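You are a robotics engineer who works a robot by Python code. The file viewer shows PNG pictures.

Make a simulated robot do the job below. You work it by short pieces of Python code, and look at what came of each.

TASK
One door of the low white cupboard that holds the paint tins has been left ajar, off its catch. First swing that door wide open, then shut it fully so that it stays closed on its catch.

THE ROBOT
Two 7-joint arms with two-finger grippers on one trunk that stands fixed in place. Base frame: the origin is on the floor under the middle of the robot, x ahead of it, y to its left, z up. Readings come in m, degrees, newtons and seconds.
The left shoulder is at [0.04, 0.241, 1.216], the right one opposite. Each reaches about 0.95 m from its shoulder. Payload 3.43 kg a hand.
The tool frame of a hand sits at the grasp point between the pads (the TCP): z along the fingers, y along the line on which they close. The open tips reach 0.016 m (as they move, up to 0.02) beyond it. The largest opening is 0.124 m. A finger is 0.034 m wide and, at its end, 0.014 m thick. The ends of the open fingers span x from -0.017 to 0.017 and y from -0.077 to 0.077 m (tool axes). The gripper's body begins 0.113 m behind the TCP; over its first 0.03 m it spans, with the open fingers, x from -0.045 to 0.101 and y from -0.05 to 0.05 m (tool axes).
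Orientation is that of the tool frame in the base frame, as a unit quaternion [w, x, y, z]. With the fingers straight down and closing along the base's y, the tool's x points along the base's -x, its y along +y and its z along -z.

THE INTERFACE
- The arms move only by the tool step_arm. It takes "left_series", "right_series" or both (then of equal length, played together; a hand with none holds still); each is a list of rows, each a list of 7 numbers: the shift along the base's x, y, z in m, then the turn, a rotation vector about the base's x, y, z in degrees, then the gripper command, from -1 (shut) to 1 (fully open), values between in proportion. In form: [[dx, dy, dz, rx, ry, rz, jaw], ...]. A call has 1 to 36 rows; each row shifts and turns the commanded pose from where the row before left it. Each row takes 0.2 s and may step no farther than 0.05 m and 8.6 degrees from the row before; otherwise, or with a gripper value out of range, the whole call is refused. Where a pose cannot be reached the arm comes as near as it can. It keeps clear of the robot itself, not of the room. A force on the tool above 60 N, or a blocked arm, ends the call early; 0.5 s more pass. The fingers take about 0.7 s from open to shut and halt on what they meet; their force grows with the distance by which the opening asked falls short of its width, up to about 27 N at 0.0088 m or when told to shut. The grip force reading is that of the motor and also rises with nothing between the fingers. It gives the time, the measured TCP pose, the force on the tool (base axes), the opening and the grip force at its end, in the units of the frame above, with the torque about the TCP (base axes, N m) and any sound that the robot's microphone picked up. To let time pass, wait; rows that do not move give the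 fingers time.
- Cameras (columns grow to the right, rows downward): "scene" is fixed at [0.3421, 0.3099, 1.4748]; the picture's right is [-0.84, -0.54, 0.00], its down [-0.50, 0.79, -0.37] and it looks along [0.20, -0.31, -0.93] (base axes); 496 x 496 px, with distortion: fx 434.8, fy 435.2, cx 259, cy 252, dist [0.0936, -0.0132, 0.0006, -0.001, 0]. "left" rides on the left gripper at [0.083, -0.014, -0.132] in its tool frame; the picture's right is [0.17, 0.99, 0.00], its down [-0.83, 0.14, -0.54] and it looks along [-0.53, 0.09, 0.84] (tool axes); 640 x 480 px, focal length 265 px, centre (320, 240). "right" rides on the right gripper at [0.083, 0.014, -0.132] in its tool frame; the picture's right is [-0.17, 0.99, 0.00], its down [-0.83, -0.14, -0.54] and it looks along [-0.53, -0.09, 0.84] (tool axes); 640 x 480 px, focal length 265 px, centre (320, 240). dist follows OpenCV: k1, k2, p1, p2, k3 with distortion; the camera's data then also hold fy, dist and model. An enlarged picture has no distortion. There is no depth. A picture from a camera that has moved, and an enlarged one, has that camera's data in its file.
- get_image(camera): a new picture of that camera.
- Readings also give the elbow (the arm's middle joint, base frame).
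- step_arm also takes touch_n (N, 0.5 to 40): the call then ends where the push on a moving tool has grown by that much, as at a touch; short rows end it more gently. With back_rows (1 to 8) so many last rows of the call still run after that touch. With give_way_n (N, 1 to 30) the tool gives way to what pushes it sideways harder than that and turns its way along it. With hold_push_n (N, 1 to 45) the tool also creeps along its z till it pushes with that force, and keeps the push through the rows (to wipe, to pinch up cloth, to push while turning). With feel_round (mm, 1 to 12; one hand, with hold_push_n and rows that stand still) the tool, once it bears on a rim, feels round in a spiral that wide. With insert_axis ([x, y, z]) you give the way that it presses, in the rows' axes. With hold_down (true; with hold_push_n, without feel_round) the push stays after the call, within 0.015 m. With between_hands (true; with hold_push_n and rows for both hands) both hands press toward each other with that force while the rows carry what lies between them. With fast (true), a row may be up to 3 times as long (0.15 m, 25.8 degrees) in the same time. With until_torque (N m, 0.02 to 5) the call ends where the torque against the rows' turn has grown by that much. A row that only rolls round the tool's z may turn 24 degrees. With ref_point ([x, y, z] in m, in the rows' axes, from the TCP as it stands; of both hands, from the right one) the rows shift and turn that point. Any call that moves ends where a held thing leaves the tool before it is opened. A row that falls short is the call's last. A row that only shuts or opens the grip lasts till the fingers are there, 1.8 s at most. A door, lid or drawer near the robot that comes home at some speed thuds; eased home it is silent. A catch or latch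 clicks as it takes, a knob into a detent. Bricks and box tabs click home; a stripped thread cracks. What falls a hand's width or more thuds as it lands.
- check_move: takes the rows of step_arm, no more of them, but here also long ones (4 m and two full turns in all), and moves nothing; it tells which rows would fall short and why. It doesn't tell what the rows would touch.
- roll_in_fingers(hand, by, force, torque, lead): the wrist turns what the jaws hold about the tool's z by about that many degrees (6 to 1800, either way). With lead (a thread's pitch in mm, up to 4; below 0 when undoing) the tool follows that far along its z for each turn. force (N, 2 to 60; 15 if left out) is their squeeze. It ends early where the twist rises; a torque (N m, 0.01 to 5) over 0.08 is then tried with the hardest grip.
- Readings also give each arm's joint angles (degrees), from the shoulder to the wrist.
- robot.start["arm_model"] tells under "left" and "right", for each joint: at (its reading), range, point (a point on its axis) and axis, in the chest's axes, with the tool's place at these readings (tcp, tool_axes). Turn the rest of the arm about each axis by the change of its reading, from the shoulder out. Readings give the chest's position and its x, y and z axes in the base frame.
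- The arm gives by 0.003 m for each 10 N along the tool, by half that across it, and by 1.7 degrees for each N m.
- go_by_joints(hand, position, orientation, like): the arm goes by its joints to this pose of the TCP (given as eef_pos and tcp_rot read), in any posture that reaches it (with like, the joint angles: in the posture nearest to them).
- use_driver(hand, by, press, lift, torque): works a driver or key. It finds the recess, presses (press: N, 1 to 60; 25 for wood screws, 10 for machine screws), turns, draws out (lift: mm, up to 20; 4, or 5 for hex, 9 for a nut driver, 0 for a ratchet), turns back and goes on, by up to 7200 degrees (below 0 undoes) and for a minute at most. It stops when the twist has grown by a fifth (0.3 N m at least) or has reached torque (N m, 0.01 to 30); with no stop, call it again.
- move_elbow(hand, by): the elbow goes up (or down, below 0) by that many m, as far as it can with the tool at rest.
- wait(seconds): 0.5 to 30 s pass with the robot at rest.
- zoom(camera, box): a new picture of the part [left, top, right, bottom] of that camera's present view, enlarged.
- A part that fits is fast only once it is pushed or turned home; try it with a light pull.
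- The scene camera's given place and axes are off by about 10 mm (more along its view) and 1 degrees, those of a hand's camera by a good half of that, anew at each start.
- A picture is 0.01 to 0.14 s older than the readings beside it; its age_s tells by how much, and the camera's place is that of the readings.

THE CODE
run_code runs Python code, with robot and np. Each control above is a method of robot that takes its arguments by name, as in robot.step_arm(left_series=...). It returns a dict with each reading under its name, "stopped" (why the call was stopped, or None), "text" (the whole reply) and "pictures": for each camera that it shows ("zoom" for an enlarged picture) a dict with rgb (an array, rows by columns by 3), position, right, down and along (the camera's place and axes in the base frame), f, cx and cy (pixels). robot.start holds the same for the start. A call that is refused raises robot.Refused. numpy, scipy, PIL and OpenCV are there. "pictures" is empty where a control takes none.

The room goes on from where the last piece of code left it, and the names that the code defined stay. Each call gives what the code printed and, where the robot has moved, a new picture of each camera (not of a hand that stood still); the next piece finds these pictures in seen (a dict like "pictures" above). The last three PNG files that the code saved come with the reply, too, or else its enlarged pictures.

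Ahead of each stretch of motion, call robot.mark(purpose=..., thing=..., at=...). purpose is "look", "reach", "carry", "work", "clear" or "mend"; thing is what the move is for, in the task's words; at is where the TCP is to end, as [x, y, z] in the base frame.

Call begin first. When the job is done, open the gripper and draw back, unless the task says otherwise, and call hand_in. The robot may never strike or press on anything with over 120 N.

Request:
begin()

```text
The code runs in /workdir/runs/start0.
clock: 0.0
left_eef_pos: [0.5882, 0.3406, 0.8482]
left_tcp_rot: [0.001, -0.021, 1.0, 0.0]
left_contact_force: [0.2, -0.2, 0.7]
left_moment: [-0.02, 0.02, -0.01]
left_opening: 0.1242
left_grip_force: 0.0
left_joint angles: [50.6, 40.4, -44.4, 81.4, 102.6, -125.9, 72.8]
left_elbow: [0.2811, 0.4624, 1.047]
right_eef_pos: [0.5455, -0.1563, 0.8512]
right_tcp_rot: [0.001, -0.021, 1.0, -0.001]
right_contact_force: [-0.4, 0.3, 0.4]
right_moment: [-0.02, 0.0, -0.01]
right_opening: 0.124
right_grip_force: 0.1
right_joint angles: [65.0, 33.3, -73.2, 93.4, 107.3, -114.4, 91.8]
right_elbow: [0.3334, -0.4147, 1.0875]
chest position: [-0.0, -0.0002, 1.2154]
chest axes: [[1.0, 0.0, 0.0], [0.0, 1.0, 0.0], [0.0, 0.0, 1.0]]
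at 0 s; pictures: scene, right, left
```

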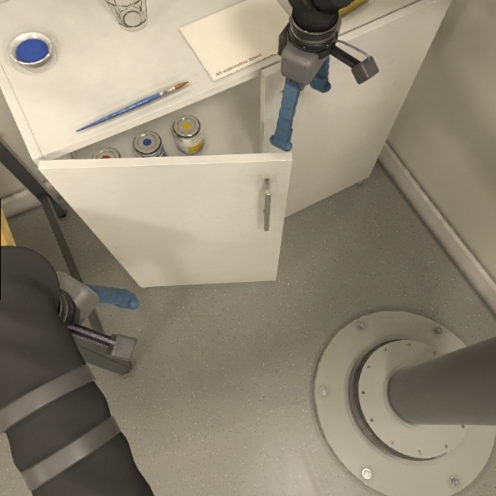

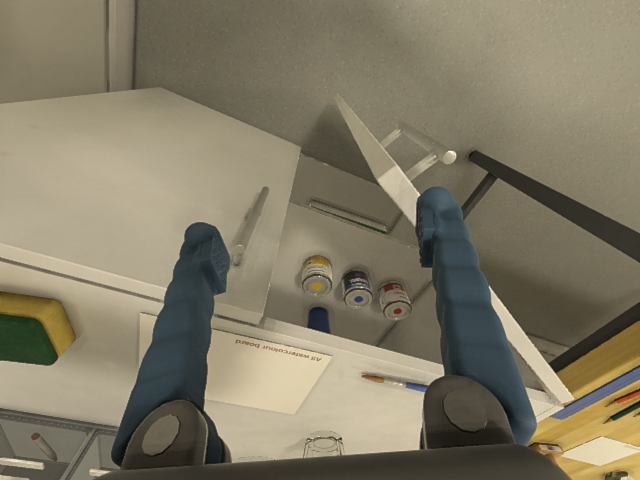

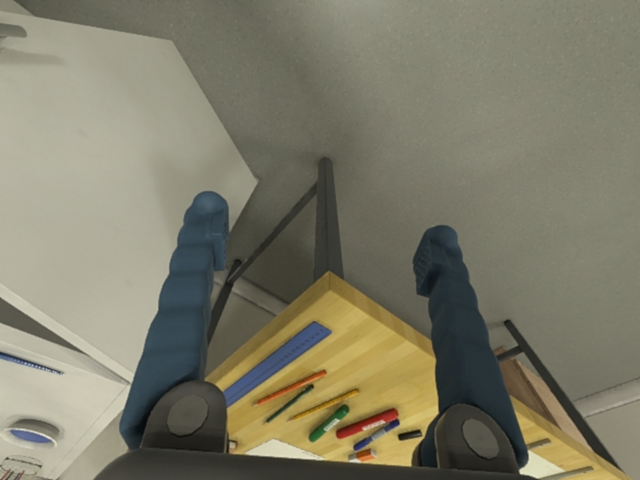

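```python
from PIL import Image
import cv2
P0=robot.start['pictures']
for k,p in P0.items():
    print(k,{a:(np.round(b,4).tolist() if isinstance(b,(list,np.ndarray)) else b) for a,b in p.items() if a!='rgb'})
print(robot.start.keys())
print(robot.start['arm_model'])
z=robot.zoom(camera='scene',box=[200,110,330,240])
print(z['text'])
z2=robot.zoom(camera='scene',box=[0,100,160,260])
z3=robot.zoom(camera='right',box=[320,70,500,250])
```

```text
scene {'position': [0.3421, 0.3099, 1.4748], 'right': [-0.8447, -0.5353, 0.0], 'down': [-0.4981, 0.786, -0.3662], 'along': [0.196, -0.3094, -0.9305], 'f': 434.8, 'cx': 259.0, 'cy': 252.0, 'fy': 435.2, 'dist': [0.0936, -0.0132, 0.0006, -0.001, 0.0], 'model': 'radial', 'age_s': 0.075}
right {'position': [0.4617, -0.1462, 0.9831], 'right': [0.126, 0.9921, -0.0005], 'down': [0.8348, -0.1058, 0.5403], 'along': [0.5358, -0.0686, -0.8415], 'f': 264.7, 'cx': 320.0, 'cy': 240.0, 'age_s': 0.081}
left {'position': [0.508, 0.3226, 0.9803], 'right': [-0.2071, 0.9783, -0.0002], 'down': [0.8247, 0.1746, 0.5379], 'along': [0.5264, 0.1112, -0.843], 'f': 264.7, 'cx': 320.0, 'cy': 240.0, 'age_s': 0.065}
dict_keys(['stopped', 'text', 'clock', 'left_eef_pos', 'left_tcp_rot', 'left_contact_force', 'left_moment', 'left_opening', 'left_grip_force', 'left_joint angles', 'left_elbow', 'right_eef_pos', 'right_tcp_rot', 'right_contact_force', 'right_moment', 'right_opening', 'right_grip_force', 'right_joint angles', 'right_elbow', 'chest position', 'chest axes', 'pictures', 'arm_model'])
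{'left': {'at': [50.61, 40.41, -44.43, 81.45, 102.63, -125.87, 72.84], 'range': [[-66.0, 170.0], [-23.0, 147.0], [-147.0, 147.0], [2.0, 144.0], [-164.0, 164.0], [-164.0, 164.0], [-172.0, 172.0]], 'point': [[0.04, 0.1683, 0.0], [0.04, 0.2412, 0.0], [0.1047, 0.3125, -0.0531], [0.2806, 0.462, -0.1687], [0.389, 0.4387, -0.1648], [0.5887, 0.3412, -0.122], [0.5887, 0.3412, -0.177]], 'axis': [[0.0, -1.0, 0.0], [0.6346, 0.0, 0.7728], [-0.5884, -0.6483, 0.4832], [-0.0865, -0.5437, -0.8348], [-0.8825, 0.4307, -0.189], [-0.8157, -0.2904, 0.5004], [0.0002, 0.0, 1.0]], 'slides': [False, False, False, False, False, False, False], 'tcp': [0.5886, 0.3412, -0.367], 'tool_axes': [[-0.9991, -0.0425, 0.0003], [-0.0425, 0.9991, 0.0], [-0.0002, 0.0, -1.0]]}, 'right': {'at': [65.01, 33.34, -73.21, 93.36, 107.32, -114.44, 91.8], 'range': [[-66.0, 170.0], [-23.0, 147.0], [-147.0, 147.0], [2.0, 144.0], [-164.0, 164.0], [-164.0, 164.0], [-172.0, 172.0]], 'point': [[0.04, -0.1684, 0.0], [0.04, -0.2413, 0.0], [0.1232, -0.3016, -0.0388], [0.3361, -0.4176, -0.128], [0.4197, -0.3448, -0.1325], [0.545, -0.1569, -0.1189], [0.545, -0.1569, -0.1739]], 'axis': [[0.0, -1.0, 0.0], [-0.4224, 0.0, -0.9064], [0.7572, -0.5497, -0.3529], [0.2605, -0.2414, 0.9348], [0.5536, 0.8306, 0.0602], [0.8637, 0.0627, -0.5001], [0.0001, 0.0001, -1.0]], 'slides': [False, False, False, False, False, False, False], 'tcp': [0.545, -0.1569, -0.3639], 'tool_axes': [[-0.9992, -0.0411, -0.0001], [-0.0411, 0.9992, 0.0001], [0.0001, 0.0001, -1.0]]}}
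3.82 times; it has an f, cx and cy of its own
at 0 s; pictures: 002_zoom.png, 003_zoom.png, 004_zoom.png
```

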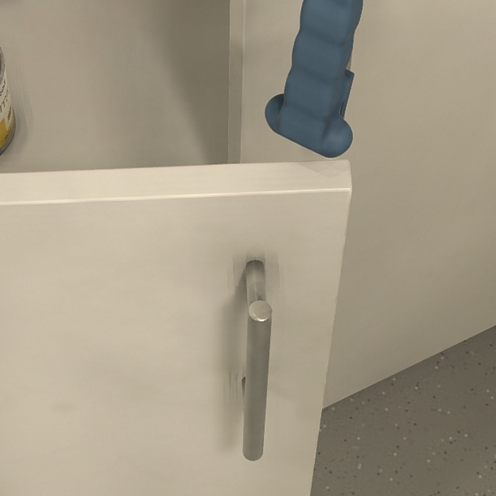

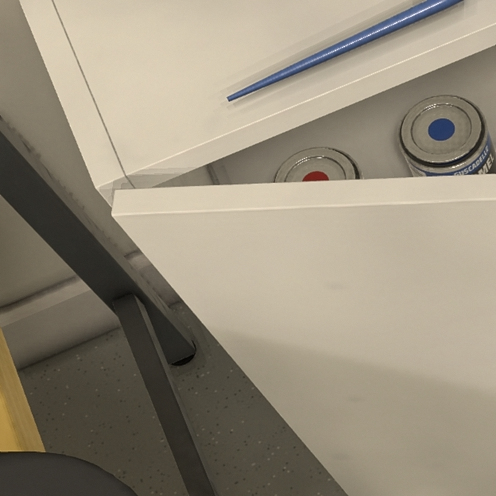

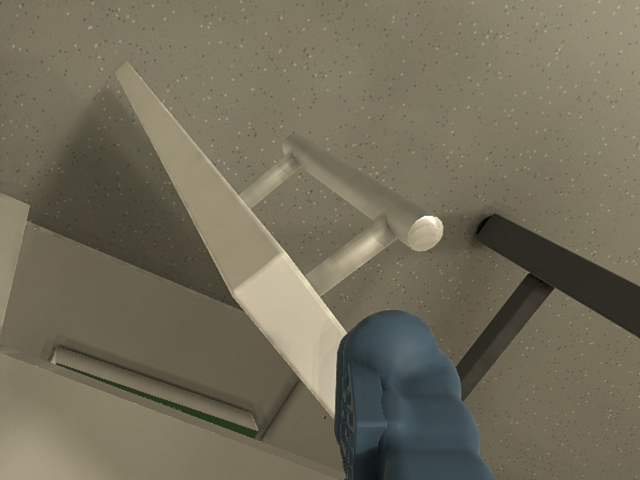

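```python
Z={'s_handle':z['pictures']['zoom'],'s_hinge':z2['pictures']['zoom'],'r_handle':z3['pictures']['zoom']}
for n,(c,b) in {'l_hinge':('left',[60,320,200,425]),'l_handle':('left',[0,0,200,150]),'r_hinge':('right',[480,320,640,440])}.items():
    Z[n]=robot.zoom(camera=c,box=b)['pictures']['zoom']
for k,p in Z.items():
    print(k,p['rgb'].shape,{a:(np.round(b,4).tolist() if isinstance(b,(list,np.ndarray)) else b) for a,b in p.items() if a!='rgb'})
```

```text
s_handle (496, 496, 3) {'position': [0.3421, 0.3099, 1.4748], 'right': [-0.8447, -0.5353, 0.0], 'down': [-0.4981, 0.786, -0.3662], 'along': [0.196, -0.3094, -0.9305], 'f': 1662.9, 'cx': 225.0, 'cy': 539.7, 'age_s': 0.075}
s_hinge (496, 496, 3) {'position': [0.3421, 0.3099, 1.4748], 'right': [-0.8447, -0.5353, 0.0], 'down': [-0.4981, 0.786, -0.3662], 'along': [0.196, -0.3094, -0.9305], 'f': 1368.5, 'cx': 789.4, 'cy': 470.9, 'age_s': 0.075}
r_handle (480, 640, 3) {'position': [0.4617, -0.1462, 0.9831], 'right': [0.126, 0.9921, -0.0005], 'down': [0.8348, -0.1058, 0.5403], 'along': [0.5358, -0.0686, -0.8415], 'f': 705.9, 'cx': 80.0, 'cy': 453.3, 'age_s': 0.081}
l_hinge (480, 640, 3) {'position': [0.508, 0.3226, 0.9803], 'right': [-0.2071, 0.9783, -0.0002], 'down': [0.8247, 0.1746, 0.5379], 'along': [0.5264, 0.1112, -0.843], 'f': 1210.1, 'cx': 1188.6, 'cy': -365.7, 'age_s': 0.065}
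l_handle (480, 640, 3) {'position': [0.508, 0.3226, 0.9803], 'right': [-0.2071, 0.9783, -0.0002], 'down': [0.8247, 0.1746, 0.5379], 'along': [0.5264, 0.1112, -0.843], 'f': 847.1, 'cx': 1024.0, 'cy': 768.0, 'age_s': 0.065}
r_hinge (480, 640, 3) {'position': [0.4617, -0.1462, 0.9831], 'right': [0.126, 0.9921, -0.0005], 'down': [0.8348, -0.1058, 0.5403], 'along': [0.5358, -0.0686, -0.8415], 'f': 1058.9, 'cx': -640.0, 'cy': -320.0, 'age_s': 0.081}
at 0 s; pictures: 005_zoom.png, 006_zoom.png, 007_zoom.png
```

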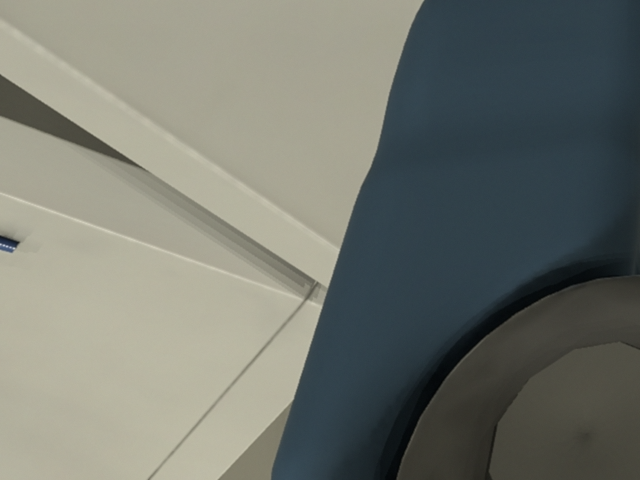

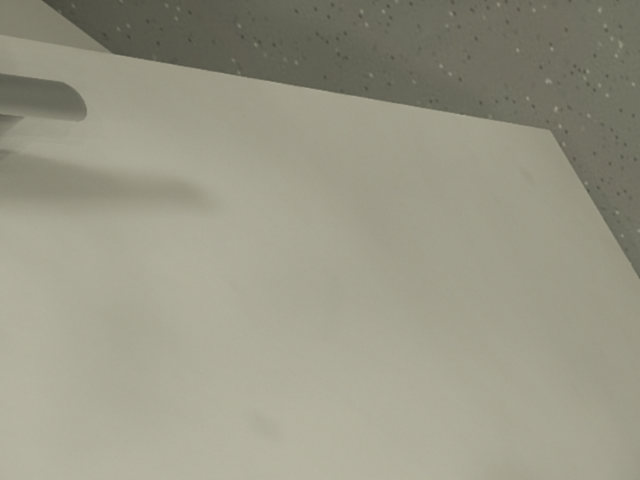

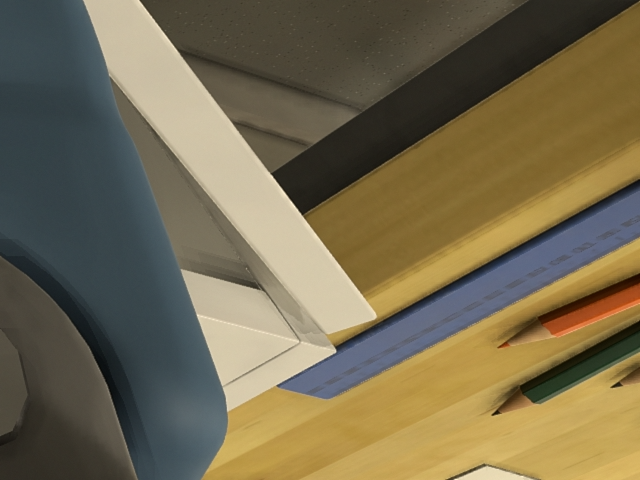

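```python
def ray(p,u,v):
    if 'dist' in p and p.get('dist') is not None:
        K=np.array([[p['f'],0,p['cx']],[0,p.get('fy',p['f']),p['cy']],[0,0,1.]])
        xy=cv2.undistortPoints(np.array([[[u,v]]],float),K,np.array(p['dist'],float))[0,0]
    else:
        xy=np.array([(u-p['cx'])/p['f'],(v-p['cy'])/p['f']])
    d=xy[0]*np.array(p['right'])+xy[1]*np.array(p['down'])+np.array(p['along'])
    return np.array(p['position'],float),d/np.linalg.norm(d)
def tri(*obs):
    A=np.zeros((3,3));b=np.zeros(3);R=[]
    for p,u,v in obs:
        o,d=ray(p,u,v);M=np.eye(3)-np.outer(d,d);A+=M;b+=M@o;R.append((o,M))
    x=np.linalg.solve(A,b)
    return np.round(x,4),[round(float(np.linalg.norm(M@(x-o))),4) for o,M in R]
def onz(p,u,v,z):
    o,d=ray(p,u,v);return np.round(o+d*(z-o[2])/d[2],4)
def proj(p,X):
    q=np.array(X,float)-np.array(p['position']);x=q@np.array(p['right']);y=q@np.array(p['down']);w=q@np.array(p['along'])
    if p.get('dist') is not None:
        K=np.array([[p['f'],0,p['cx']],[0,p.get('fy',p['f']),p['cy']],[0,0,1.]])
        return cv2.projectPoints(np.array([[x,y,w]]),np.zeros(3),np.zeros(3),K,np.array(p['dist'],float))[0][0,0]
    return np.array([p['cx']+p['f']*x/w,p['cy']+p['f']*y/w])
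S,Rr,L=P0['scene'],P0['right'],P0['left']
print('handle top',tri((Z['s_handle'],260,311),(Z['r_handle'],426,233)))
print('handle bottom',tri((Z['s_handle'],253,453),(Z['r_handle'],293,146),(Z['l_handle'],75,101)))
print('door top outer free',tri((Z['s_handle'],351,188),(Z['r_handle'],285,252)))
print('door top inner free',tri((Z['s_handle'],349,160),(Z['r_handle'],231,291)))
print('door bottom outer free',tri((S,276,280),(Z['r_handle'],128,62),(Z['l_handle'],551,129)))
print('door top outer hinge',tri((Z['s_hinge'],112,217),(Z['r_hinge'],377,318)))
print('door top inner hinge',tri((Z['s_hinge'],113,190),(Z['r_hinge'],328,334)))
print('door bottom outer hinge',tri((S,141,287),(L,258,180)))
print('cupboard top corner',tri((Z['s_hinge'],96,187),(Z['r_hinge'],336,351)))
print('upper post at door',tri((Z['s_handle'],255,267),(Z['r_handle'],310,287)))
print('other door top corner outer',tri((S,265,70),(Rr,263,316)))
print('other door bottom far',tri((S,369,177),(Rr,160,88)))
print('other door bottom near',tri((S,263,227),(Rr,301,147)))
print('table leg foot',tri((S,128,367),(L,325,162),(Rr,473,156)))
for zz in (0.7,0.72,0.75,0.78): print('table corner',zz,onz(L,329,271,zz),onz(L,435,340,zz),onz(L,600,460,zz),onz(L,210,372,zz),proj(S,onz(L,329,271,zz)))
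print('TCP proj',proj(S,robot.start['right_eef_pos']),proj(S,robot.start['left_eef_pos']))
```

```text
handle top (array([ 0.5422, -0.0423,  0.7507]), [0.0028, 0.0028])
handle bottom (array([ 0.5441, -0.0419,  0.573 ]), [0.0048, 0.0025, 0.0028])
door top outer free (array([ 0.5275, -0.0995,  0.797 ]), [0.0031, 0.0031])
door top inner free (array([ 0.5371, -0.1136,  0.795 ]), [0.003, 0.003])
door bottom outer free (array([ 0.5287, -0.0995,  0.0622]), [0.0085, 0.0011, 0.0077])
door top outer hinge (array([0.8993, 0.1608, 0.7907]), [0.0028, 0.0028])
door top inner hinge (array([0.91  , 0.1475, 0.7911]), [0.0037, 0.0037])
door bottom outer hinge (array([ 0.9887,  0.1331, -0.1789]), [0.0135, 0.0135])
cupboard top corner (array([0.9183, 0.1517, 0.7931]), [0.0036, 0.0036])
upper post at door (array([ 0.5641, -0.073 ,  0.7293]), [0.0027, 0.0027])
other door top corner outer (array([ 0.6761, -0.2394,  0.7948]), [0.008, 0.008])
other door bottom far (array([ 0.4493, -0.6127,  0.0942]), [0.0036, 0.0036])
other door bottom near (array([ 0.6663, -0.2343,  0.0976]), [0.004, 0.004])
table leg foot (array([ 0.8018,  0.3949, -0.0335]), [0.0084, 0.0127, 0.0047])
table corner 0.7 [0.7293 0.3819 0.7   ] [0.8357 0.5864 0.7   ] [1.2104 1.2362 0.7   ] [1.0073 0.221  0.7   ] [ 48.61863133 336.95230598]
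table corner 0.72 [0.7135 0.3776 0.72  ] [0.8123 0.5676 0.72  ] [1.1603 1.171  0.72  ] [0.9717 0.2283 0.72  ] [ 52.30808011 337.51691129]
table corner 0.75 [0.6899 0.3713 0.75  ] [0.7772 0.5393 0.75  ] [1.0851 1.0732 0.75  ] [0.9183 0.2391 0.75  ] [ 58.10514414 338.47087967]
table corner 0.78 [0.6662 0.3649 0.78  ] [0.7421 0.5111 0.78  ] [1.01   0.9754 0.78  ] [0.8648 0.25   0.78  ] [ 64.49162356 339.48800381]
TCP proj [303.59324975 114.44953347] [ 99.41474112 345.29123061]
at 0 s; pictures: none, as the robot has not moved
```

```python
from scipy.spatial.transform import Rotation as Rot
from scipy.optimize import least_squares
print('wall base',onz(S,381,163,0),onz(S,496,333,0),onz(Rr,133,88,0),onz(Rr,133,0,0))
print('glass',onz(S,133,18,0.795),'board',onz(S,213,81,0.795),'dish',onz(S,32,52,0.80), 'sponge',onz(Rr,50,340,0.81))
AM=robot.start['arm_model'];CH=np.array(robot.start['chest position'])
def fk(hand,q,full=False):
    m=AM[hand];R=np.eye(3);t=np.zeros(3);pts=[]
    for i in range(7):
        a=np.array(m['axis'][i]);a=a/np.linalg.norm(a);p=np.array(m['point'][i])
        pts.append(R@p+t+CH)
        Ri=Rot.from_rotvec(a*np.radians(q[i]-m['at'][i])).as_matrix()
        t=R@(p-Ri@p)+t;R=R@Ri
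    P=R@np.array(m['tcp'])+t+CH;RR=R@np.array(m['tool_axes']).T
    return (P,RR,pts) if full else (P,RR)
def quatR(q): return Rot.from_quat([q[1],q[2],q[3],q[0]]).as_matrix()
def toolR(az,tilt):
    # fingers lean by tilt from straight down toward azimuth az; closing axis level; camera on the low side
    a,t=np.radians([az,tilt]);h=np.array([np.cos(a),np.sin(a),0]);zz=h*np.sin(t)+np.array([0,0,-np.cos(t)])
    y=np.array([-np.sin(a),np.cos(a),0]);return np.array([np.cross(y,zz),y,zz]).T
H=np.array([0.900,0.159,0]);A0=25.0
def Rz(d): return Rot.from_euler('z',d,degrees=True).as_matrix()
HB=np.array([0.543,-0.042,0])
def handle(ang,z): 
    p=H+Rz(-(ang-A0))@(HB-H);p[2]=z;return p
SH=np.array([0.04,0.241,1.2154])
for zg in (0.685,0.735):
  for tilt in (25,30,35,40,45,55):
    for off in (0,15,30):
        out=[]
        for ang in (0,25,60,90,100):
            R=toolR(-29.8-ang+off,tilt);w=handle(ang,zg)-0.245*R[:,2];out.append(np.linalg.norm(w-SH))
        print(zg,tilt,off,np.round(out,3))
best=0
for q4 in (2,10,20,30,40,50):
    q=list(AM['left']['at']);q[3]=q4;P,RR,pts=fk('left',q,True);print(q4,np.linalg.norm(pts[5]-pts[1]))
```

```text
wall base [ 0.4491 -0.7533  0.    ] [-0.1648 -0.3579  0.    ] [ 0.4339 -0.7513  0.    ] [ 0.2326 -0.6437  0.    ]
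glass [ 0.9791 -0.2133  0.795 ] board [ 0.7532 -0.1712  0.795 ] dish [ 1.0797 -0.0312  0.8   ] sponge [ 0.6581 -0.4508  0.81  ]
0.685 25 0 [0.714 0.575 0.551 0.7   0.767]
0.685 25 15 [0.72  0.567 0.528 0.684 0.754]
0.685 25 30 [0.732 0.565 0.507 0.663 0.736]
0.685 30 0 [0.701 0.567 0.559 0.718 0.787]
0.685 30 15 [0.708 0.557 0.533 0.699 0.772]
0.685 30 30 [0.723 0.555 0.508 0.676 0.751]
0.685 35 0 [0.691 0.561 0.568 0.737 0.806]
0.685 35 15 [0.699 0.55  0.539 0.715 0.789]
0.685 35 30 [0.716 0.548 0.511 0.689 0.767]
0.685 40 0 [0.683 0.558 0.579 0.755 0.826]
0.685 40 15 [0.691 0.545 0.546 0.731 0.807]
0.685 40 30 [0.711 0.542 0.515 0.702 0.782]
0.685 45 0 [0.677 0.557 0.591 0.773 0.845]
0.685 45 15 [0.686 0.542 0.556 0.748 0.825]
0.685 45 30 [0.708 0.54  0.522 0.717 0.798]
0.685 55 0 [0.672 0.562 0.617 0.809 0.882]
0.685 55 15 [0.683 0.545 0.579 0.781 0.86 ]
0.685 55 30 [0.708 0.543 0.541 0.746 0.83 ]
0.735 25 0 [0.694 0.55  0.524 0.68  0.749]
0.735 25 15 [0.7   0.541 0.501 0.663 0.735]
0.735 25 30 [0.712 0.54  0.479 0.642 0.717]
0.735 30 0 [0.68  0.541 0.532 0.698 0.768]
0.735 30 15 [0.687 0.53  0.504 0.678 0.752]
0.735 30 30 [0.702 0.528 0.478 0.654 0.731]
0.735 35 0 [0.668 0.533 0.54  0.716 0.787]
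0.735 35 15 [0.677 0.521 0.51  0.693 0.77 ]
0.735 35 30 [0.694 0.519 0.48  0.666 0.746]
0.735 40 0 [0.659 0.529 0.551 0.733 0.806]
0.735 40 15 [0.668 0.515 0.516 0.709 0.787]
0.735 40 30 [0.688 0.512 0.483 0.679 0.762]
0.735 45 0 [0.651 0.526 0.562 0.751 0.825]
0.735 45 15 [0.662 0.511 0.525 0.725 0.805]
0.735 45 30 [0.684 0.508 0.489 0.693 0.777]
0.735 55 0 [0.644 0.529 0.587 0.786 0.861]
0.735 55 15 [0.656 0.511 0.546 0.757 0.838]
0.735 55 30 [0.682 0.508 0.506 0.721 0.807]
2 0.6999630858993029
10 0.7017730680737357
20 0.6992390442142515
30 0.691395603702663
40 0.6783028625098403
50 0.6600612144039365
at 0 s; pictures: none, as the robot has not moved
```

```python
def rows_from(poses,p0,R0,jaws):
    rows=[];p,R=np.array(p0,float),R0
    for (P,Q),j in zip(poses,jaws):
        rows.append(list(map(float,np.r_[P-p,Rot.from_matrix(Q@R.T).as_rotvec(degrees=True),j])));p,R=np.array(P,float),Q
    return rows
st=robot.start
pL,RL=np.array(st['left_eef_pos']),quatR(st['left_tcp_rot'])
pR,RR_=np.array(st['right_eef_pos']),quatR(st['right_tcp_rot'])
for tilt in (25,28,32):
    zg=0.735
    Rg=toolR(-54.8,tilt);pg=handle(25,zg)
    poses=[(pg-0.08*Rg[:,2],Rg),(pg,Rg)]
    angs=[40,55,70,80,85,90,93,96,80,60,40,25,15,8,4,0,-2]
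    poses+=[(handle(a,zg),toolR(-29.8-a,tilt)) for a in angs]
    rows=rows_from(poses,pL,RL,[0]*len(poses))
    rr=[[0.63-pR[0],-0.36-pR[1],0.93-pR[2],0,0,0,1]]+[[0,0,0,0,0,0,1]]*(len(rows)-1)
    c=robot.check_move(left_series=rows,right_series=rr)
    print(tilt,c['text'])
print(c.keys())
```

```text
25 left hand would fall short: row 10, 18, 19 (row 10: the arm is stretched; short by 0.018 m and 2.0 degrees; no clear posture reaches the last pose from here)
28 left hand would fall short: row 9, 10, 19 (row 9: the arm is stretched; short by 0.01 m and 1.0 degrees; no clear posture reaches the last pose from here)
32 left hand would fall short: row 9, 10, 11 (row 9: the arm is stretched; short by 0.024 m and 3.0 degrees; no clear posture reaches the last pose from here)
dict_keys(['stopped', 'text', 'left hand would fall short', 'pictures'])
at 0 s; pictures: scene
```

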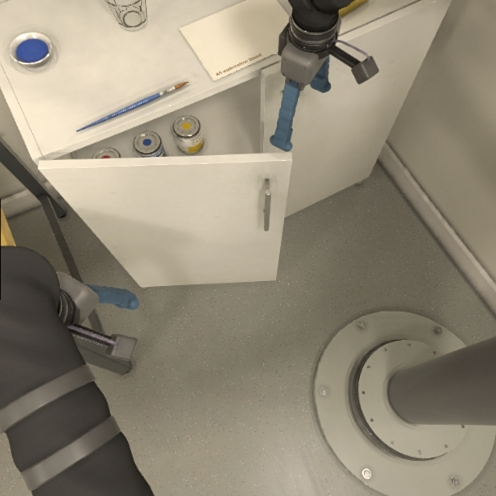

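```python
from scipy.spatial.transform import Slerp
def ease(n): 
    t=np.arange(1,n+1)/n;return t*t*(3-2*t)
def jaw(w): return float(np.clip(-1+2*w/0.124,-1,1))
def bez(pts,s):
    pts=[np.array(p,float) for p in pts]
    while len(pts)>1: pts=[a*(1-s)+b*s for a,b in zip(pts[:-1],pts[1:])]
    return pts[0]
def slerp(R0,R1,s): return Slerp([0,1],Rot.from_matrix([R0,R1]))(float(s)).as_matrix()
def show(r,h='left'):
    print('stopped:',r['stopped']);print(r['text'])
zg=0.735
Rg=toolR(-54.8,30);pg=handle(25,zg);pre=pg-0.07*Rg[:,2]
N=16;ss=ease(N)
posesL=[(bez([pL,pre-0.09*Rg[:,2]+np.array([0,0.04,-0.02]),pre],s),slerp(RL,Rg,min(1,s*1.08))) for s in ss]
rowsL=rows_from(posesL,pL,RL,[jaw(0.124+(0.06-0.124)*s) for s in ss])
pRt=np.array([0.67,-0.36,0.95])
posesR=[(bez([pR,(pR+pRt)/2+np.array([0,0,0.03]),pRt],s),RR_) for s in ss]
rowsR=rows_from(posesR,pR,RR_,[1]*N)
print(np.round([np.linalg.norm(r[:3]) for r in rowsL],3),np.round([np.linalg.norm(r[3:6]) for r in rowsL],1))
c=robot.check_move(left_series=rowsL,right_series=rowsR);print(c['text'])
if 'fall short' not in c['text'] or 'no row' in c['text'].lower():
    robot.mark(purpose='reach',thing='handle of the ajar cupboard door',at=list(map(float,pg)))
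    r=robot.step_arm(left_series=rowsL,right_series=rowsR);show(r)
```

```text
[0.007 0.018 0.027 0.034 0.038 0.039 0.038 0.036 0.032 0.028 0.023 0.019
 0.015 0.011 0.006 0.002] [0.8 2.2 3.4 4.4 5.2 5.8 6.2 6.4 6.4 6.2 5.8 5.2 4.4 1.3 0.  0. ]
every row is in reach
stopped: None
clock: 3.7
left_eef_pos: [0.5227, -0.0124, 0.7956]
left_tcp_rot: [0.228, 0.446, 0.857, -0.119]
left_contact_force: [-0.2, -0.4, -0.7]
left_moment: [0.04, 0.03, 0.01]
left_opening: 0.0597
left_grip_force: 0.0
left_joint angles: [34.0, 20.1, -51.2, 102.4, 67.2, -92.1, 28.0]
left_elbow: [0.2521, 0.347, 0.934]
right_eef_pos: [0.6698, -0.3605, 0.9485]
right_tcp_rot: [0.0, -0.02, 1.0, 0.0]
right_contact_force: [0.5, 0.0, 0.4]
right_moment: [0.0, 0.01, -0.02]
right_opening: 0.124
right_grip_force: 0.1
right_joint angles: [76.5, 36.4, -64.7, 58.3, 113.7, -122.0, 57.9]
right_elbow: [0.346, -0.4362, 1.1567]
left joints allow a turn about the tool's z of: [210.0, -160.0]
right joints allow a turn about the tool's z of: [120.0, -240.0]
chest position: [-0.0, -0.0002, 1.2154]
chest axes: [[1.0, 0.0, 0.0], [0.0, 1.0, 0.0], [0.0, 0.0, 1.0]]
at 4 s; pictures: scene, right, left
```

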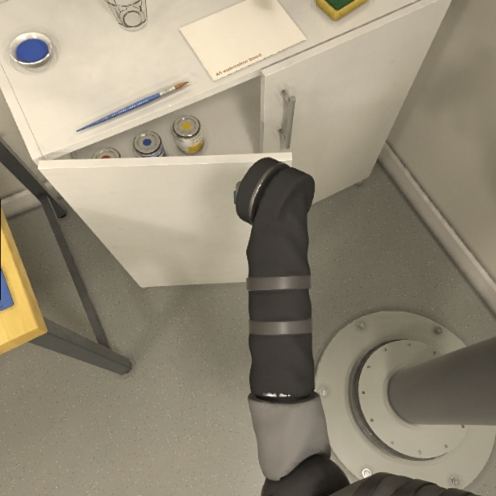

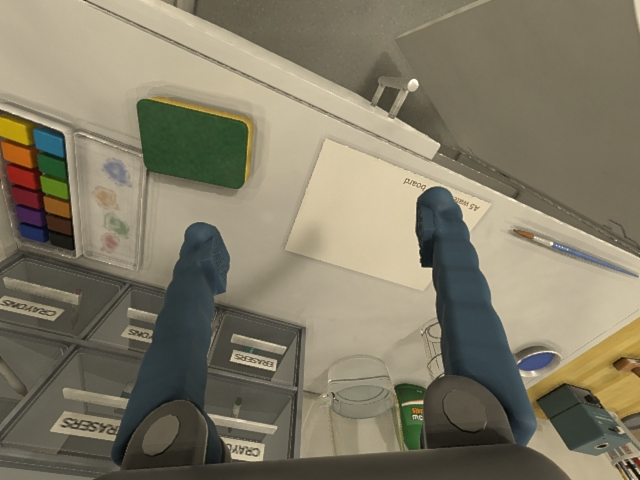

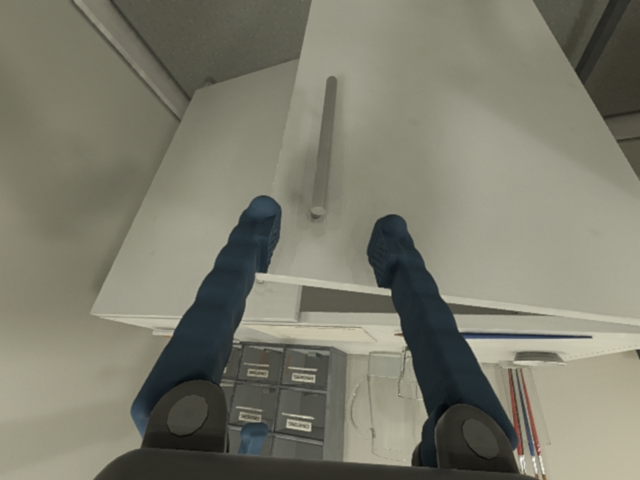

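```python
P1=dict(seen)
print('pred handle top in left',proj(P1['left'],[0.5422,-0.0423,0.7507]),'bottom',proj(P1['left'],[0.544,-0.042,0.573]))
for n,(c,b) in {'l1_handle':('left',[240,180,400,300]),'r1_edge':('right',[350,20,550,170]),'s1_other':('scene',[235,50,335,150])}.items():
    Z[n]=robot.zoom(camera=c,box=b)['pictures']['zoom']
```

```text
pred handle top in left [316.10457369 209.36552027] bottom [331.78811073  77.09073771]
at 4 s; pictures: 015_zoom.png, 016_zoom.png, 017_zoom.png
```

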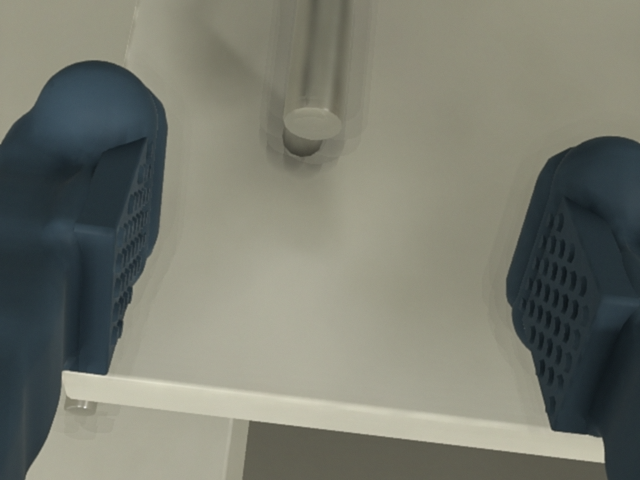

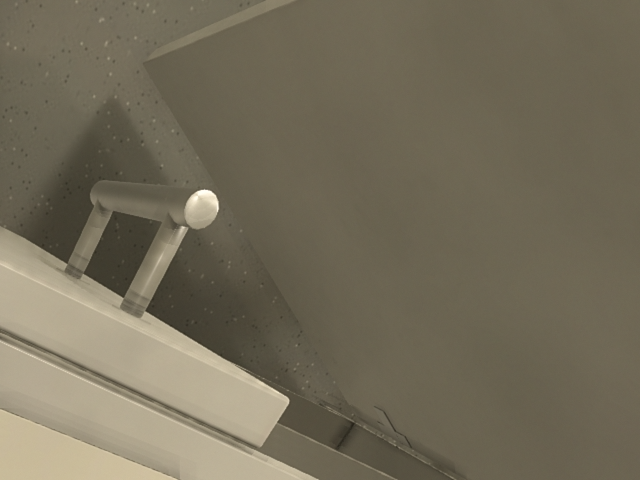

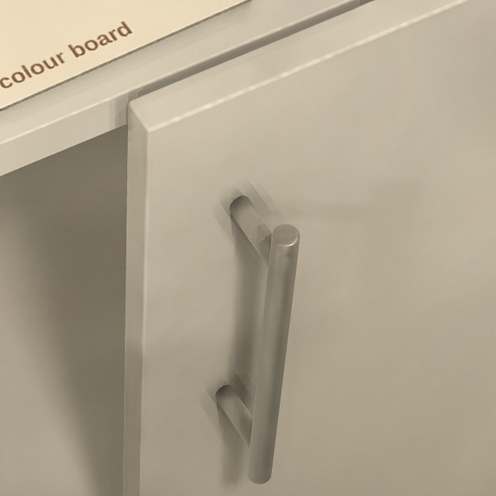

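```python
names=['hx','hy','az','ang','W','t','zt','zb','ins','so','ht','hb','gap','hn']
x0=np.array([0.9,0.16,60.2,25,0.452,0.018,0.795,0.09,0.045,0.038,0.751,0.573,0.003,0.004])
def model(x,ang=None):
    d=dict(zip(names,x[:14]));a=np.radians(d['az']);u=np.array([np.cos(a),np.sin(a),0]);n=np.array([-np.sin(a),np.cos(a),0]);k=np.array([0,0,1.])
    C=np.array([d['hx'],d['hy'],0]);Hh=C-d['hn']*n;Rm=Rz(-(d['ang'] if ang is None else ang))
    A=lambda s,o,z: Hh+Rm@(C-s*u+o*n-Hh)+z*k
    B=lambda s,o,z: C-(d['W']+d['gap']+s)*u+o*n+z*k
    W,t,zt,zb=d['W'],d['t'],d['zt'],d['zb']
    return dict(H=Hh,ht=A(W-d['ins'],d['so'],d['ht']),hb=A(W-d['ins'],d['so'],d['hb']+0.002),tof=A(W,0,zt),tif=A(W,-t,zt),bof=A(W,0,zb),bif=A(W,-t,zb),toh=A(0,0,zt),tih=A(0,-t,zt),boh=A(0,0,zb),
      oht=B(d['ins'],d['so'],d['ht']),ohb=B(d['ins'],d['so'],d['hb']+0.002),otof=B(0,0,zt),otif=B(0,-t,zt),obof=B(0,0,zb),oboh=B(W,0,zb),otoh=B(W,0,zt))
OBS=[('ht','s',Z['s_handle'],260,311),('ht','r',Z['r_handle'],426,233),('ht','l',Z['l1_handle'],313,124),
('hb','s',Z['s_handle'],253,453),('hb','r',Z['r_handle'],293,146),('hb','l',Z['l_handle'],75,101),('hb','l',P1['left'],332,80),
('tof','s',Z['s_handle'],351,188),('tof','r',Z['r_handle'],285,252),('tof','l',Z['l1_handle'],61,371),
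('tif','s',Z['s_handle'],349,160),('tif','r',Z['r_handle'],231,291),
('bof','s',S,276,280),('bof','r',Z['r_handle'],128,62),('bof','l',Z['l_handle'],551,129),('bif','r',Z['r_handle'],115,73),('bif','r',Z['r1_edge'],143,62),
('toh','s',Z['s_hinge'],112,217),('toh','r',Z['r_hinge'],377,318),('tih','s',Z['s_hinge'],113,190),('tih','r',Z['r_hinge'],328,334),
('boh','s',S,141,287),('boh','l',L,258,180),
('oht','s',Z['s1_other'],286,236),('oht','r',Z['r1_edge'],202,209),('ohb','s',Z['s1_other'],259,474),('ohb','r',Z['r1_edge'],101,194),
('otof','s',Z['s1_other'],148,131),('otof','r',Z['r1_edge'],290,399),('otif','s',Z['s1_other'],128,102),('otif','r',Z['r1_edge'],261,447),
('obof','r',Rr,301,147),('oboh','r',Rr,160,88),('oboh','s',S,369,177),('oboh','l',P1['left'],197,90),('otoh','l',P1['left'],90,313)]
def corr(p,e):
    M=np.array([p['right'],p['down'],p['along']]).T;M2=M@Rot.from_rotvec(e[3:]).as_matrix()
    q=dict(p);q['position']=np.array(p['position'])+M@e[:3];q['right'],q['down'],q['along']=M2.T;return q
CI={'s':14,'l':20,'r':26}
def res(x,verbose=False):
    m=model(x);out=[]
    for n,c,p,u,v in OBS:
        e=(proj(corr(p,x[CI[c]:CI[c]+6]),m[n])-[u,v]);sig=max(1.2,p['f']*0.003)
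        if verbose: print(n,c,np.round(e,1))
        out+=list(e/sig)
    out+=list(x[14:20]/[.007,.007,.012,.012,.012,.012])+list(x[20:26]/[.004,.004,.005,.007,.007,.007])+list(x[26:32]/[.004,.004,.005,.007,.007,.007])
    out+=[(x[12]-0.003)/0.002,(x[13]-0.004)/0.006]
    return np.array(out)
sol=least_squares(res,np.r_[x0,np.zeros(18)],loss='soft_l1',x_scale='jac');X=sol.x
res(X,True);cov=np.linalg.inv(sol.jac.T@sol.jac)
for n,v,s in zip(names,X,np.sqrt(np.diag(cov))): print(n,round(v,4),round(s,4))
print(np.round(X[14:].reshape(3,6),4))
M=model(X);print({k:np.round(v,4).tolist() for k,v in M.items()})
Sc=corr(P1['scene'],X[14:20]);Lc=corr(L,X[20:26])
print('table corner',tri((Sc,46,331),(Lc,329,271)))
```

```text
ht s [-0.1  0.1]
ht r [-0.1  0.2]
ht l [0.4 0.2]
hb s [-0.1  1.1]
hb r [-0.2 -1.6]
hb l [-0.2 -0.7]
hb l [0.5 0.2]
tof s [0.7 1.7]
tof r [-1.2 -0.2]
tof l [-0.8 -1. ]
tif s [-0.2 -0.4]
tif r [1.8 1.3]
bof s [0.  0.2]
bof r [-1.1 -0.9]
bof l [0.1 0.7]
bif r [ 0.5 -0.5]
bif r [0.1 2.9]
toh s [-0.5 -1.3]
toh r [ 1.8 -0.3]
tih s [2.2 0.4]
tih r [-0.9  0.3]
boh s [0.1 0. ]
boh l [-0.7  2.8]
oht s [-0.3 -1.6]
oht r [-1.1 -0.1]
ohb s [0.  2.7]
ohb r [0.4 0.3]
otof s [-0.9 -0.3]
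otof r [0.6 0. ]
otif s [-1.1 -0.8]
otif r [-0.5 -0.7]
obof r [0.4 0. ]
oboh r [ 0.2 -0.5]
oboh s [-0.2 -0.5]
oboh l [-0.1 -0.2]
otoh l [0.2 0.1]
hx 0.8853 0.0034
hy 0.1591 0.0032
az 60.4179 0.2544
ang 25.0888 0.1386
W 0.4438 0.0022
t 0.0168 0.0006
zt 0.7967 0.0034
zb 0.0848 0.0052
ins 0.0446 0.0006
so 0.0384 0.0006
ht 0.753 0.0034
hb 0.5818 0.0039
gap 0.0024 0.0017
hn 0.0017 0.0043
[[ 0.0015  0.0011  0.008  -0.0026  0.0042 -0.0014]
 [-0.0002 -0.0037 -0.0051 -0.0097 -0.0152  0.0019]
 [ 0.001   0.0003 -0.0028  0.0006  0.0054 -0.0013]]
{'H': [0.8868, 0.1582, 0.0], 'ht': [0.538, -0.0399, 0.753], 'hb': [0.538, -0.0399, 0.5838], 'tof': [0.5238, -0.097, 0.7967], 'tif': [0.5335, -0.1106, 0.7967], 'bof': [0.5238, -0.097, 0.0848], 'bif': [0.5335, -0.1106, 0.0848], 'toh': [0.8858, 0.1596, 0.7967], 'tih': [0.8955, 0.146, 0.7967], 'boh': [0.8858, 0.1596, 0.0848], 'oht': [0.6097, -0.2488, 0.753], 'ohb': [0.6097, -0.2488, 0.5838], 'otof': [0.665, -0.2289, 0.7967], 'otif': [0.6796, -0.2372, 0.7967], 'obof': [0.665, -0.2289, 0.0848], 'oboh': [0.446, -0.6149, 0.0848], 'otoh': [0.446, -0.6149, 0.7967]}
table corner (array([0.7279, 0.3741, 0.7048]), [0.0016, 0.0016])
at 4 s; pictures: none, as the robot has not moved
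```

```python
pL,RL=np.array(r['left_eef_pos']),quatR(r['left_tcp_rot'])
for lab,cam in (('raw',Z['l1_handle']),('corr',corr(Z['l1_handle'],X[20:26]))):
    for (u,v,sg) in ((146,138,-1),(563,198,1),(108,373,-1),(553,430,1),(115,229,-1),(601,297,1)):
        o,d=ray(cam,u,v);o=RL.T@(o-pL);d=RL.T@d;s=(sg*0.02985-o[1])/d[1];print(lab,sg,np.round(o+s*d,4))
print('bar top in tool',RL.T@(M['ht']-pL))
H=M['H'].copy();HB=M['ht'].copy();HB[2]=0;A0=X[3];AZ0=X[2]-90
def tilt_open(a): return np.interp(a,[0,A0,92],[34,30,22])
poses=[(handle(A0,zg),toolR(AZ0-A0,30))]
angs=[40,55,70,80,85,90,92,94,80,60,40,25,15,8,4,0,-2,-3]
poses+=[(handle(a,zg),toolR(AZ0-a,tilt_open(a))) for a in angs]
print(robot.check_move(left_series=rows_from(poses,pL,RL,[0]*len(poses)))['text'])
poses=[(handle(A0,zg),toolR(AZ0-A0,29))]+[(handle(a,zg),toolR(AZ0-a,29)) for a in angs]
print(robot.check_move(left_series=rows_from(poses,pL,RL,[0]*len(poses)))['text'])
for t in (26,27,28,29,30):
    print(t,[round(float(np.linalg.norm(handle(a,zg)-0.245*toolR(AZ0-a,t)[:,2]-SH)),3) for a in (-1,0,88,90,92)])
```

```text
raw -1 [-0.0082 -0.0298  0.0378]
raw 1 [ 0.0187  0.0299 -0.0119]
raw -1 [-0.0379 -0.0298  0.0074]
raw 1 [-0.0012  0.0299 -0.035 ]
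raw -1 [-0.0052 -0.0298  0.0023]
raw 1 [ 0.0187  0.0299 -0.0343]
corr -1 [ 0.0144 -0.0298  0.0004]
corr 1 [ 0.0177  0.0298 -0.0057]
corr -1 [-0.0092 -0.0298 -0.024 ]
corr 1 [-0.0033  0.0298 -0.0309]
corr -1 [ 0.0156 -0.0298 -0.0257]
corr 1 [ 0.0184  0.0298 -0.0303]
bar top in tool [-0.00593629 -0.00321166  0.05255591]
every row is in reach
left hand would fall short: row 9 (row 9: the arm is stretched; short by 0.009 m and 1.0 degrees; another posture of the arm reaches the last pose)
26 [0.69, 0.684, 0.661, 0.674, 0.687]
27 [0.687, 0.681, 0.664, 0.678, 0.691]
28 [0.685, 0.678, 0.668, 0.681, 0.694]
29 [0.682, 0.675, 0.671, 0.685, 0.698]
30 [0.679, 0.673, 0.675, 0.688, 0.702]
at 4 s; pictures: scene
```

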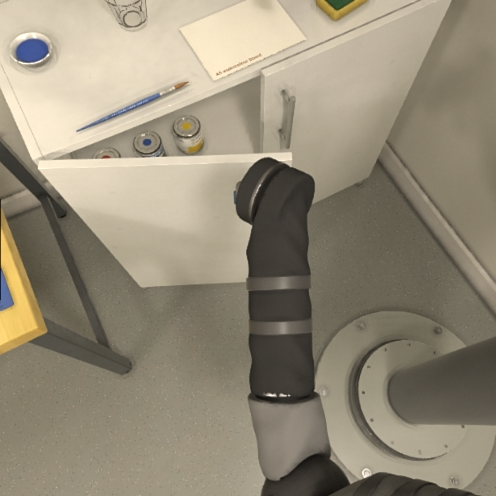

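```python
TILT=28
Rg=toolR(AZ0-A0,TILT);pg=handle(A0,zg)
ss=ease(6)
poses=[(pL+(pg-pL)*s,slerp(RL,Rg,s)) for s in ss]+[(pg,Rg)]
rows=rows_from(poses,pL,RL,[jaw(w) for w in (0.06,0.056,0.05,0.044,0.038,0.032)]+[-1])
robot.mark(purpose='reach',thing='handle of the ajar cupboard door',at=list(map(float,pg)))
r=robot.step_arm(left_series=rows);show(r)
```

```text
stopped: None
clock: 6.0
left_eef_pos: [0.5379, -0.0416, 0.7351]
left_tcp_rot: [0.214, 0.444, 0.862, -0.114]
left_contact_force: [-3.2, -2.2, 0.3]
left_moment: [-0.01, 0.0, -0.02]
left_opening: 0.0119
left_grip_force: 27.0
left_joint angles: [32.9, 13.8, -53.1, 89.9, 60.3, -84.7, 21.6]
left_elbow: [0.252, 0.304, 0.9225]
right_eef_pos: [0.6698, -0.3605, 0.9485]
right_tcp_rot: [0.0, -0.02, 1.0, -0.001]
right_contact_force: [0.7, 0.3, 0.0]
right_moment: [0.01, 0.02, -0.02]
right_opening: 0.124
right_grip_force: 0.1
right_joint angles: [76.5, 36.4, -64.8, 58.4, 113.7, -122.0, 57.9]
right_elbow: [0.346, -0.4362, 1.1567]
left joints allow a turn about the tool's z of: [210.0, -130.0]
chest position: [-0.0001, -0.0003, 1.2154]
chest axes: [[1.0, -0.0001, 0.0001], [0.0001, 1.0, 0.0001], [-0.0001, -0.0001, 1.0]]
at 6 s; pictures: scene, left
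```

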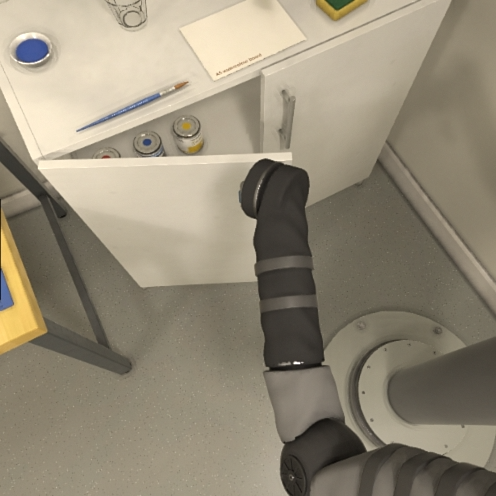

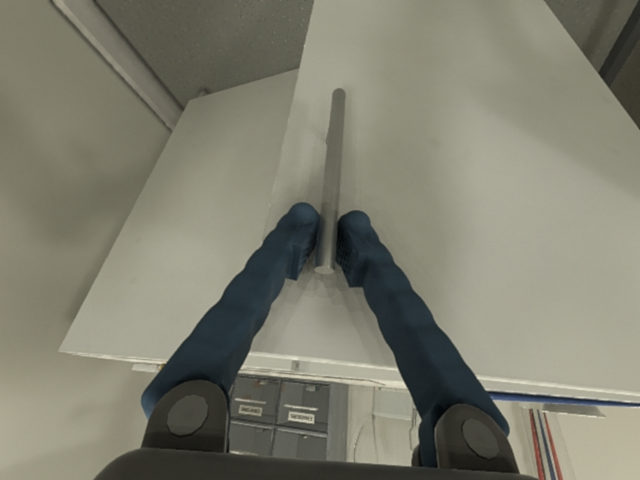

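```python
pc=np.array(r['left_eef_pos']);Rc=quatR(r['left_tcp_rot'])
pgrip,Rgrip=pc.copy(),Rc.copy()
def arc(p,R,Hh,d):
    Q=Rz(-d);q=Hh+Q@(p-Hh);q[2]=p[2];return q,Q@R
N=22
poses=[arc(pc,Rc,H,(90-A0)*s) for s in ease(N)]
rows=rows_from(poses,pc,Rc,[-1]*N)
c=robot.check_move(left_series=rows);print(c['text'],poses[-1][0])
if 'every row' in c['text']:
    robot.mark(purpose='work',thing='swing the cupboard door wide open',at=list(map(float,poses[-1][0])))
    r=robot.step_arm(left_series=rows,give_way_n=6);show(r)
    p=np.array(r['left_eef_pos']);print('radius',np.linalg.norm((p-H)[:2]),np.linalg.norm((pgrip-H)[:2]))
    print('hand turn',Rot.from_matrix(quatR(r['left_tcp_rot'])@Rgrip.T).as_rotvec(degrees=True))
    az=lambda v: np.degrees(np.arctan2(v[1],v[0]))%360
    print('door angle',A0+az(pgrip-H)-az(p-H))
```

```text
every row is in reach [0.55788719 0.38950712 0.7351    ]
stopped: None
clock: 11.1
left_eef_pos: [0.5554, 0.3934, 0.7355]
left_tcp_rot: [0.119, 0.836, 0.495, -0.208]
left_contact_force: [-4.3, 1.5, 0.7]
left_moment: [0.13, 0.09, -0.04]
left_opening: 0.0119
left_grip_force: 26.8
left_joint angles: [50.8, 36.4, -45.5, 40.4, 117.6, -115.4, -86.6]
left_elbow: [0.29, 0.4399, 1.0363]
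right_eef_pos: [0.6698, -0.3603, 0.9487]
right_tcp_rot: [-0.001, -0.021, 1.0, 0.0]
right_contact_force: [0.1, 0.5, -0.5]
right_moment: [0.0, 0.05, 0.03]
right_opening: 0.124
right_grip_force: 0.1
right_joint angles: [76.5, 36.4, -64.8, 58.4, 113.7, -122.0, 57.9]
right_elbow: [0.346, -0.4362, 1.1567]
left joints allow a turn about the tool's z of: [90.0, -270.0]
chest position: [-0.0001, -0.0001, 1.2154]
chest axes: [[1.0, 0.0, 0.0001], [0.0, 1.0, -0.0001], [-0.0001, 0.0001, 1.0]]
radius 0.40637678456229226 0.40209937462933015
hand turn [ 3.86811192e-01  4.83211982e-02 -6.42427915e+01]
door angle 90.24730841508608
at 11 s; pictures: scene, left
```

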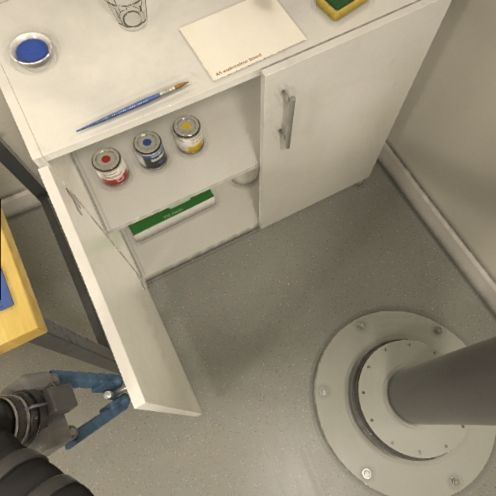

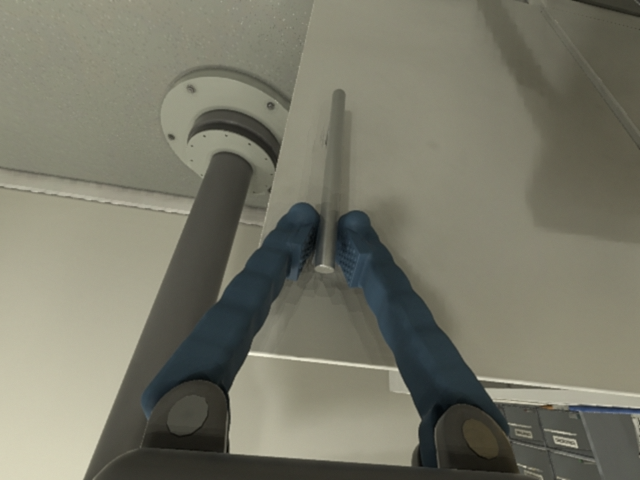

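```python
P2=dict(seen);popen=np.array(r['left_eef_pos']);Ropen=quatR(r['left_tcp_rot'])
for n,(c,b) in {'s2_in':('scene',[50,100,290,340]),'s2_hinge':('scene',[10,130,110,230]),'s2_tip':('scene',[85,340,205,460])}.items():
    Z[n]=robot.zoom(camera=c,box=b)['pictures']['zoom']
M90=model(X,90)
for n,ks in (('s2_hinge',('toh','tih')),('s2_tip',('tof','tif','ht','bif'))):
    for k in ks: print(n,k,np.round(proj(corr(Z[n],X[14:20]),M90[k]),1))
```

```text
s2_hinge toh [136.3 193. ]
s2_hinge tih [182.2 173.9]
s2_tip tof [208.5 274.4]
s2_tip tif [253.4 250.4]
s2_tip ht [ 97.  218.6]
s2_tip bif [485.9 302.8]
at 11 s; pictures: 026_zoom.png, 027_zoom.png, 028_zoom.png
```

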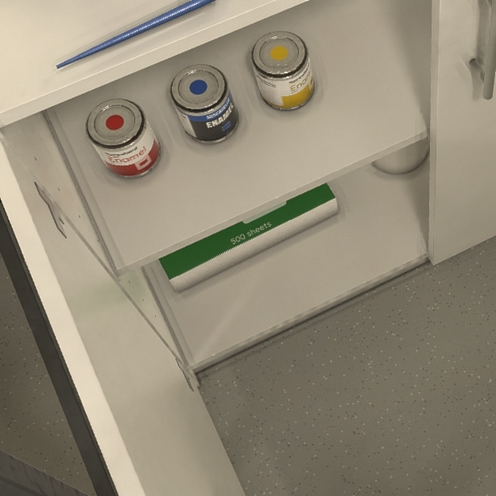

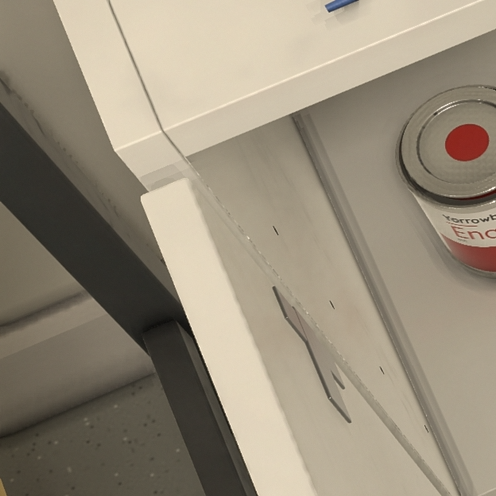

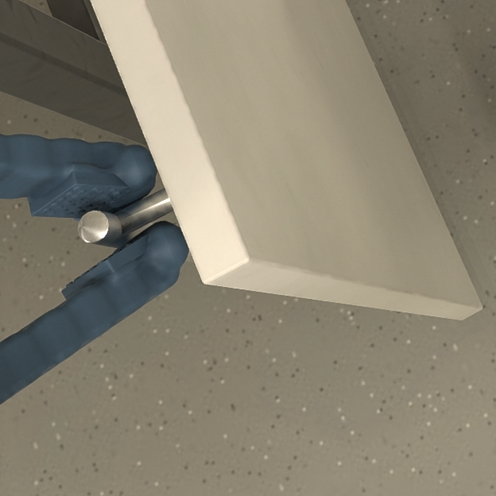

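```python
c1=corr(Z['s2_hinge'],X[14:20]);c2=corr(Z['s2_tip'],X[14:20])
a=onz(c1,141,195,X[6]);b=onz(c2,205,283,X[6]);a2=onz(c1,189,177,X[6]);b2=onz(c2,249,260,X[6])
ang_open=X[2]+180-(az(b-a)+az(b2-a2))/2
print('open angle',ang_open,a,b)
d=(ang_open-A0+64.24)/2
Q=Rz(-d)[:2,:2];H2=np.r_[np.linalg.solve(np.eye(2)-Q,popen[:2]-Q@pgrip[:2]),0]
print('turn',d,'hinge',H2,'r',np.linalg.norm((popen-H2)[:2]))
AOPEN=A0+d
print('closed TCP by arc',arc(popen,Ropen,H2,-AOPEN)[0],'closed bar by model',model(X,0)['ht'])
N=28
poses=[arc(popen,Ropen,H2,-(AOPEN-3.5)*s) for s in ease(N)]
rows=rows_from(poses,popen,Ropen,[-1]*N)
print(max(np.linalg.norm(q[:3]) for q in rows),poses[-1][0])
c=robot.check_move(left_series=rows);print(c['text'])
pend=arc(popen,Ropen,H2,-AOPEN)[0]
if 'every row' in c['text'] and np.linalg.norm((pend-model(X,0)['ht'])[:2])<0.008:
    robot.mark(purpose='work',thing='shut the cupboard door onto its catch',at=list(map(float,pend)))
    r=robot.step_arm(left_series=rows,give_way_n=6);show(r)
```

```text
open angle 90.49089709569287 [0.8858 0.1594 0.7967] [0.501  0.3817 0.7967]
turn 64.8210701894948 hinge [0.88923591 0.16211781 0.        ] r 0.4061254308477613
closed TCP by arc [ 0.65742861 -0.17135369  0.7355    ] closed bar by model [ 0.65491061 -0.169099    0.75295344]
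0.03274741070312496 [ 0.63750303 -0.1565802   0.7355    ]
every row is in reach
stopped: None
clock: 17.2
left_eef_pos: [0.6422, -0.159, 0.7362]
left_tcp_rot: [0.233, 0.269, 0.932, -0.068]
left_contact_force: [6.1, -4.0, 0.4]
left_moment: [-0.01, -0.01, 0.06]
left_opening: 0.0119
left_grip_force: 26.3
left_joint angles: [47.5, -12.1, -55.8, 49.0, 43.5, -72.1, 38.6]
left_elbow: [0.3099, 0.1366, 0.9914]
right_eef_pos: [0.6701, -0.3606, 0.9483]
right_tcp_rot: [-0.001, -0.021, 1.0, 0.0]
right_contact_force: [0.4, 0.6, 0.1]
right_moment: [0.02, 0.03, 0.02]
right_opening: 0.124
right_grip_force: 0.1
right_joint angles: [76.5, 36.4, -64.8, 58.4, 113.7, -122.0, 57.9]
right_elbow: [0.346, -0.4362, 1.1567]
left joints allow a turn about the tool's z of: [220.0, -50.0]
chest position: [0.0003, -0.0004, 1.2154]
chest axes: [[1.0, 0.0, -0.0003], [0.0, 1.0, 0.0002], [0.0003, -0.0002, 1.0]]
at 17 s; pictures: scene, left
```

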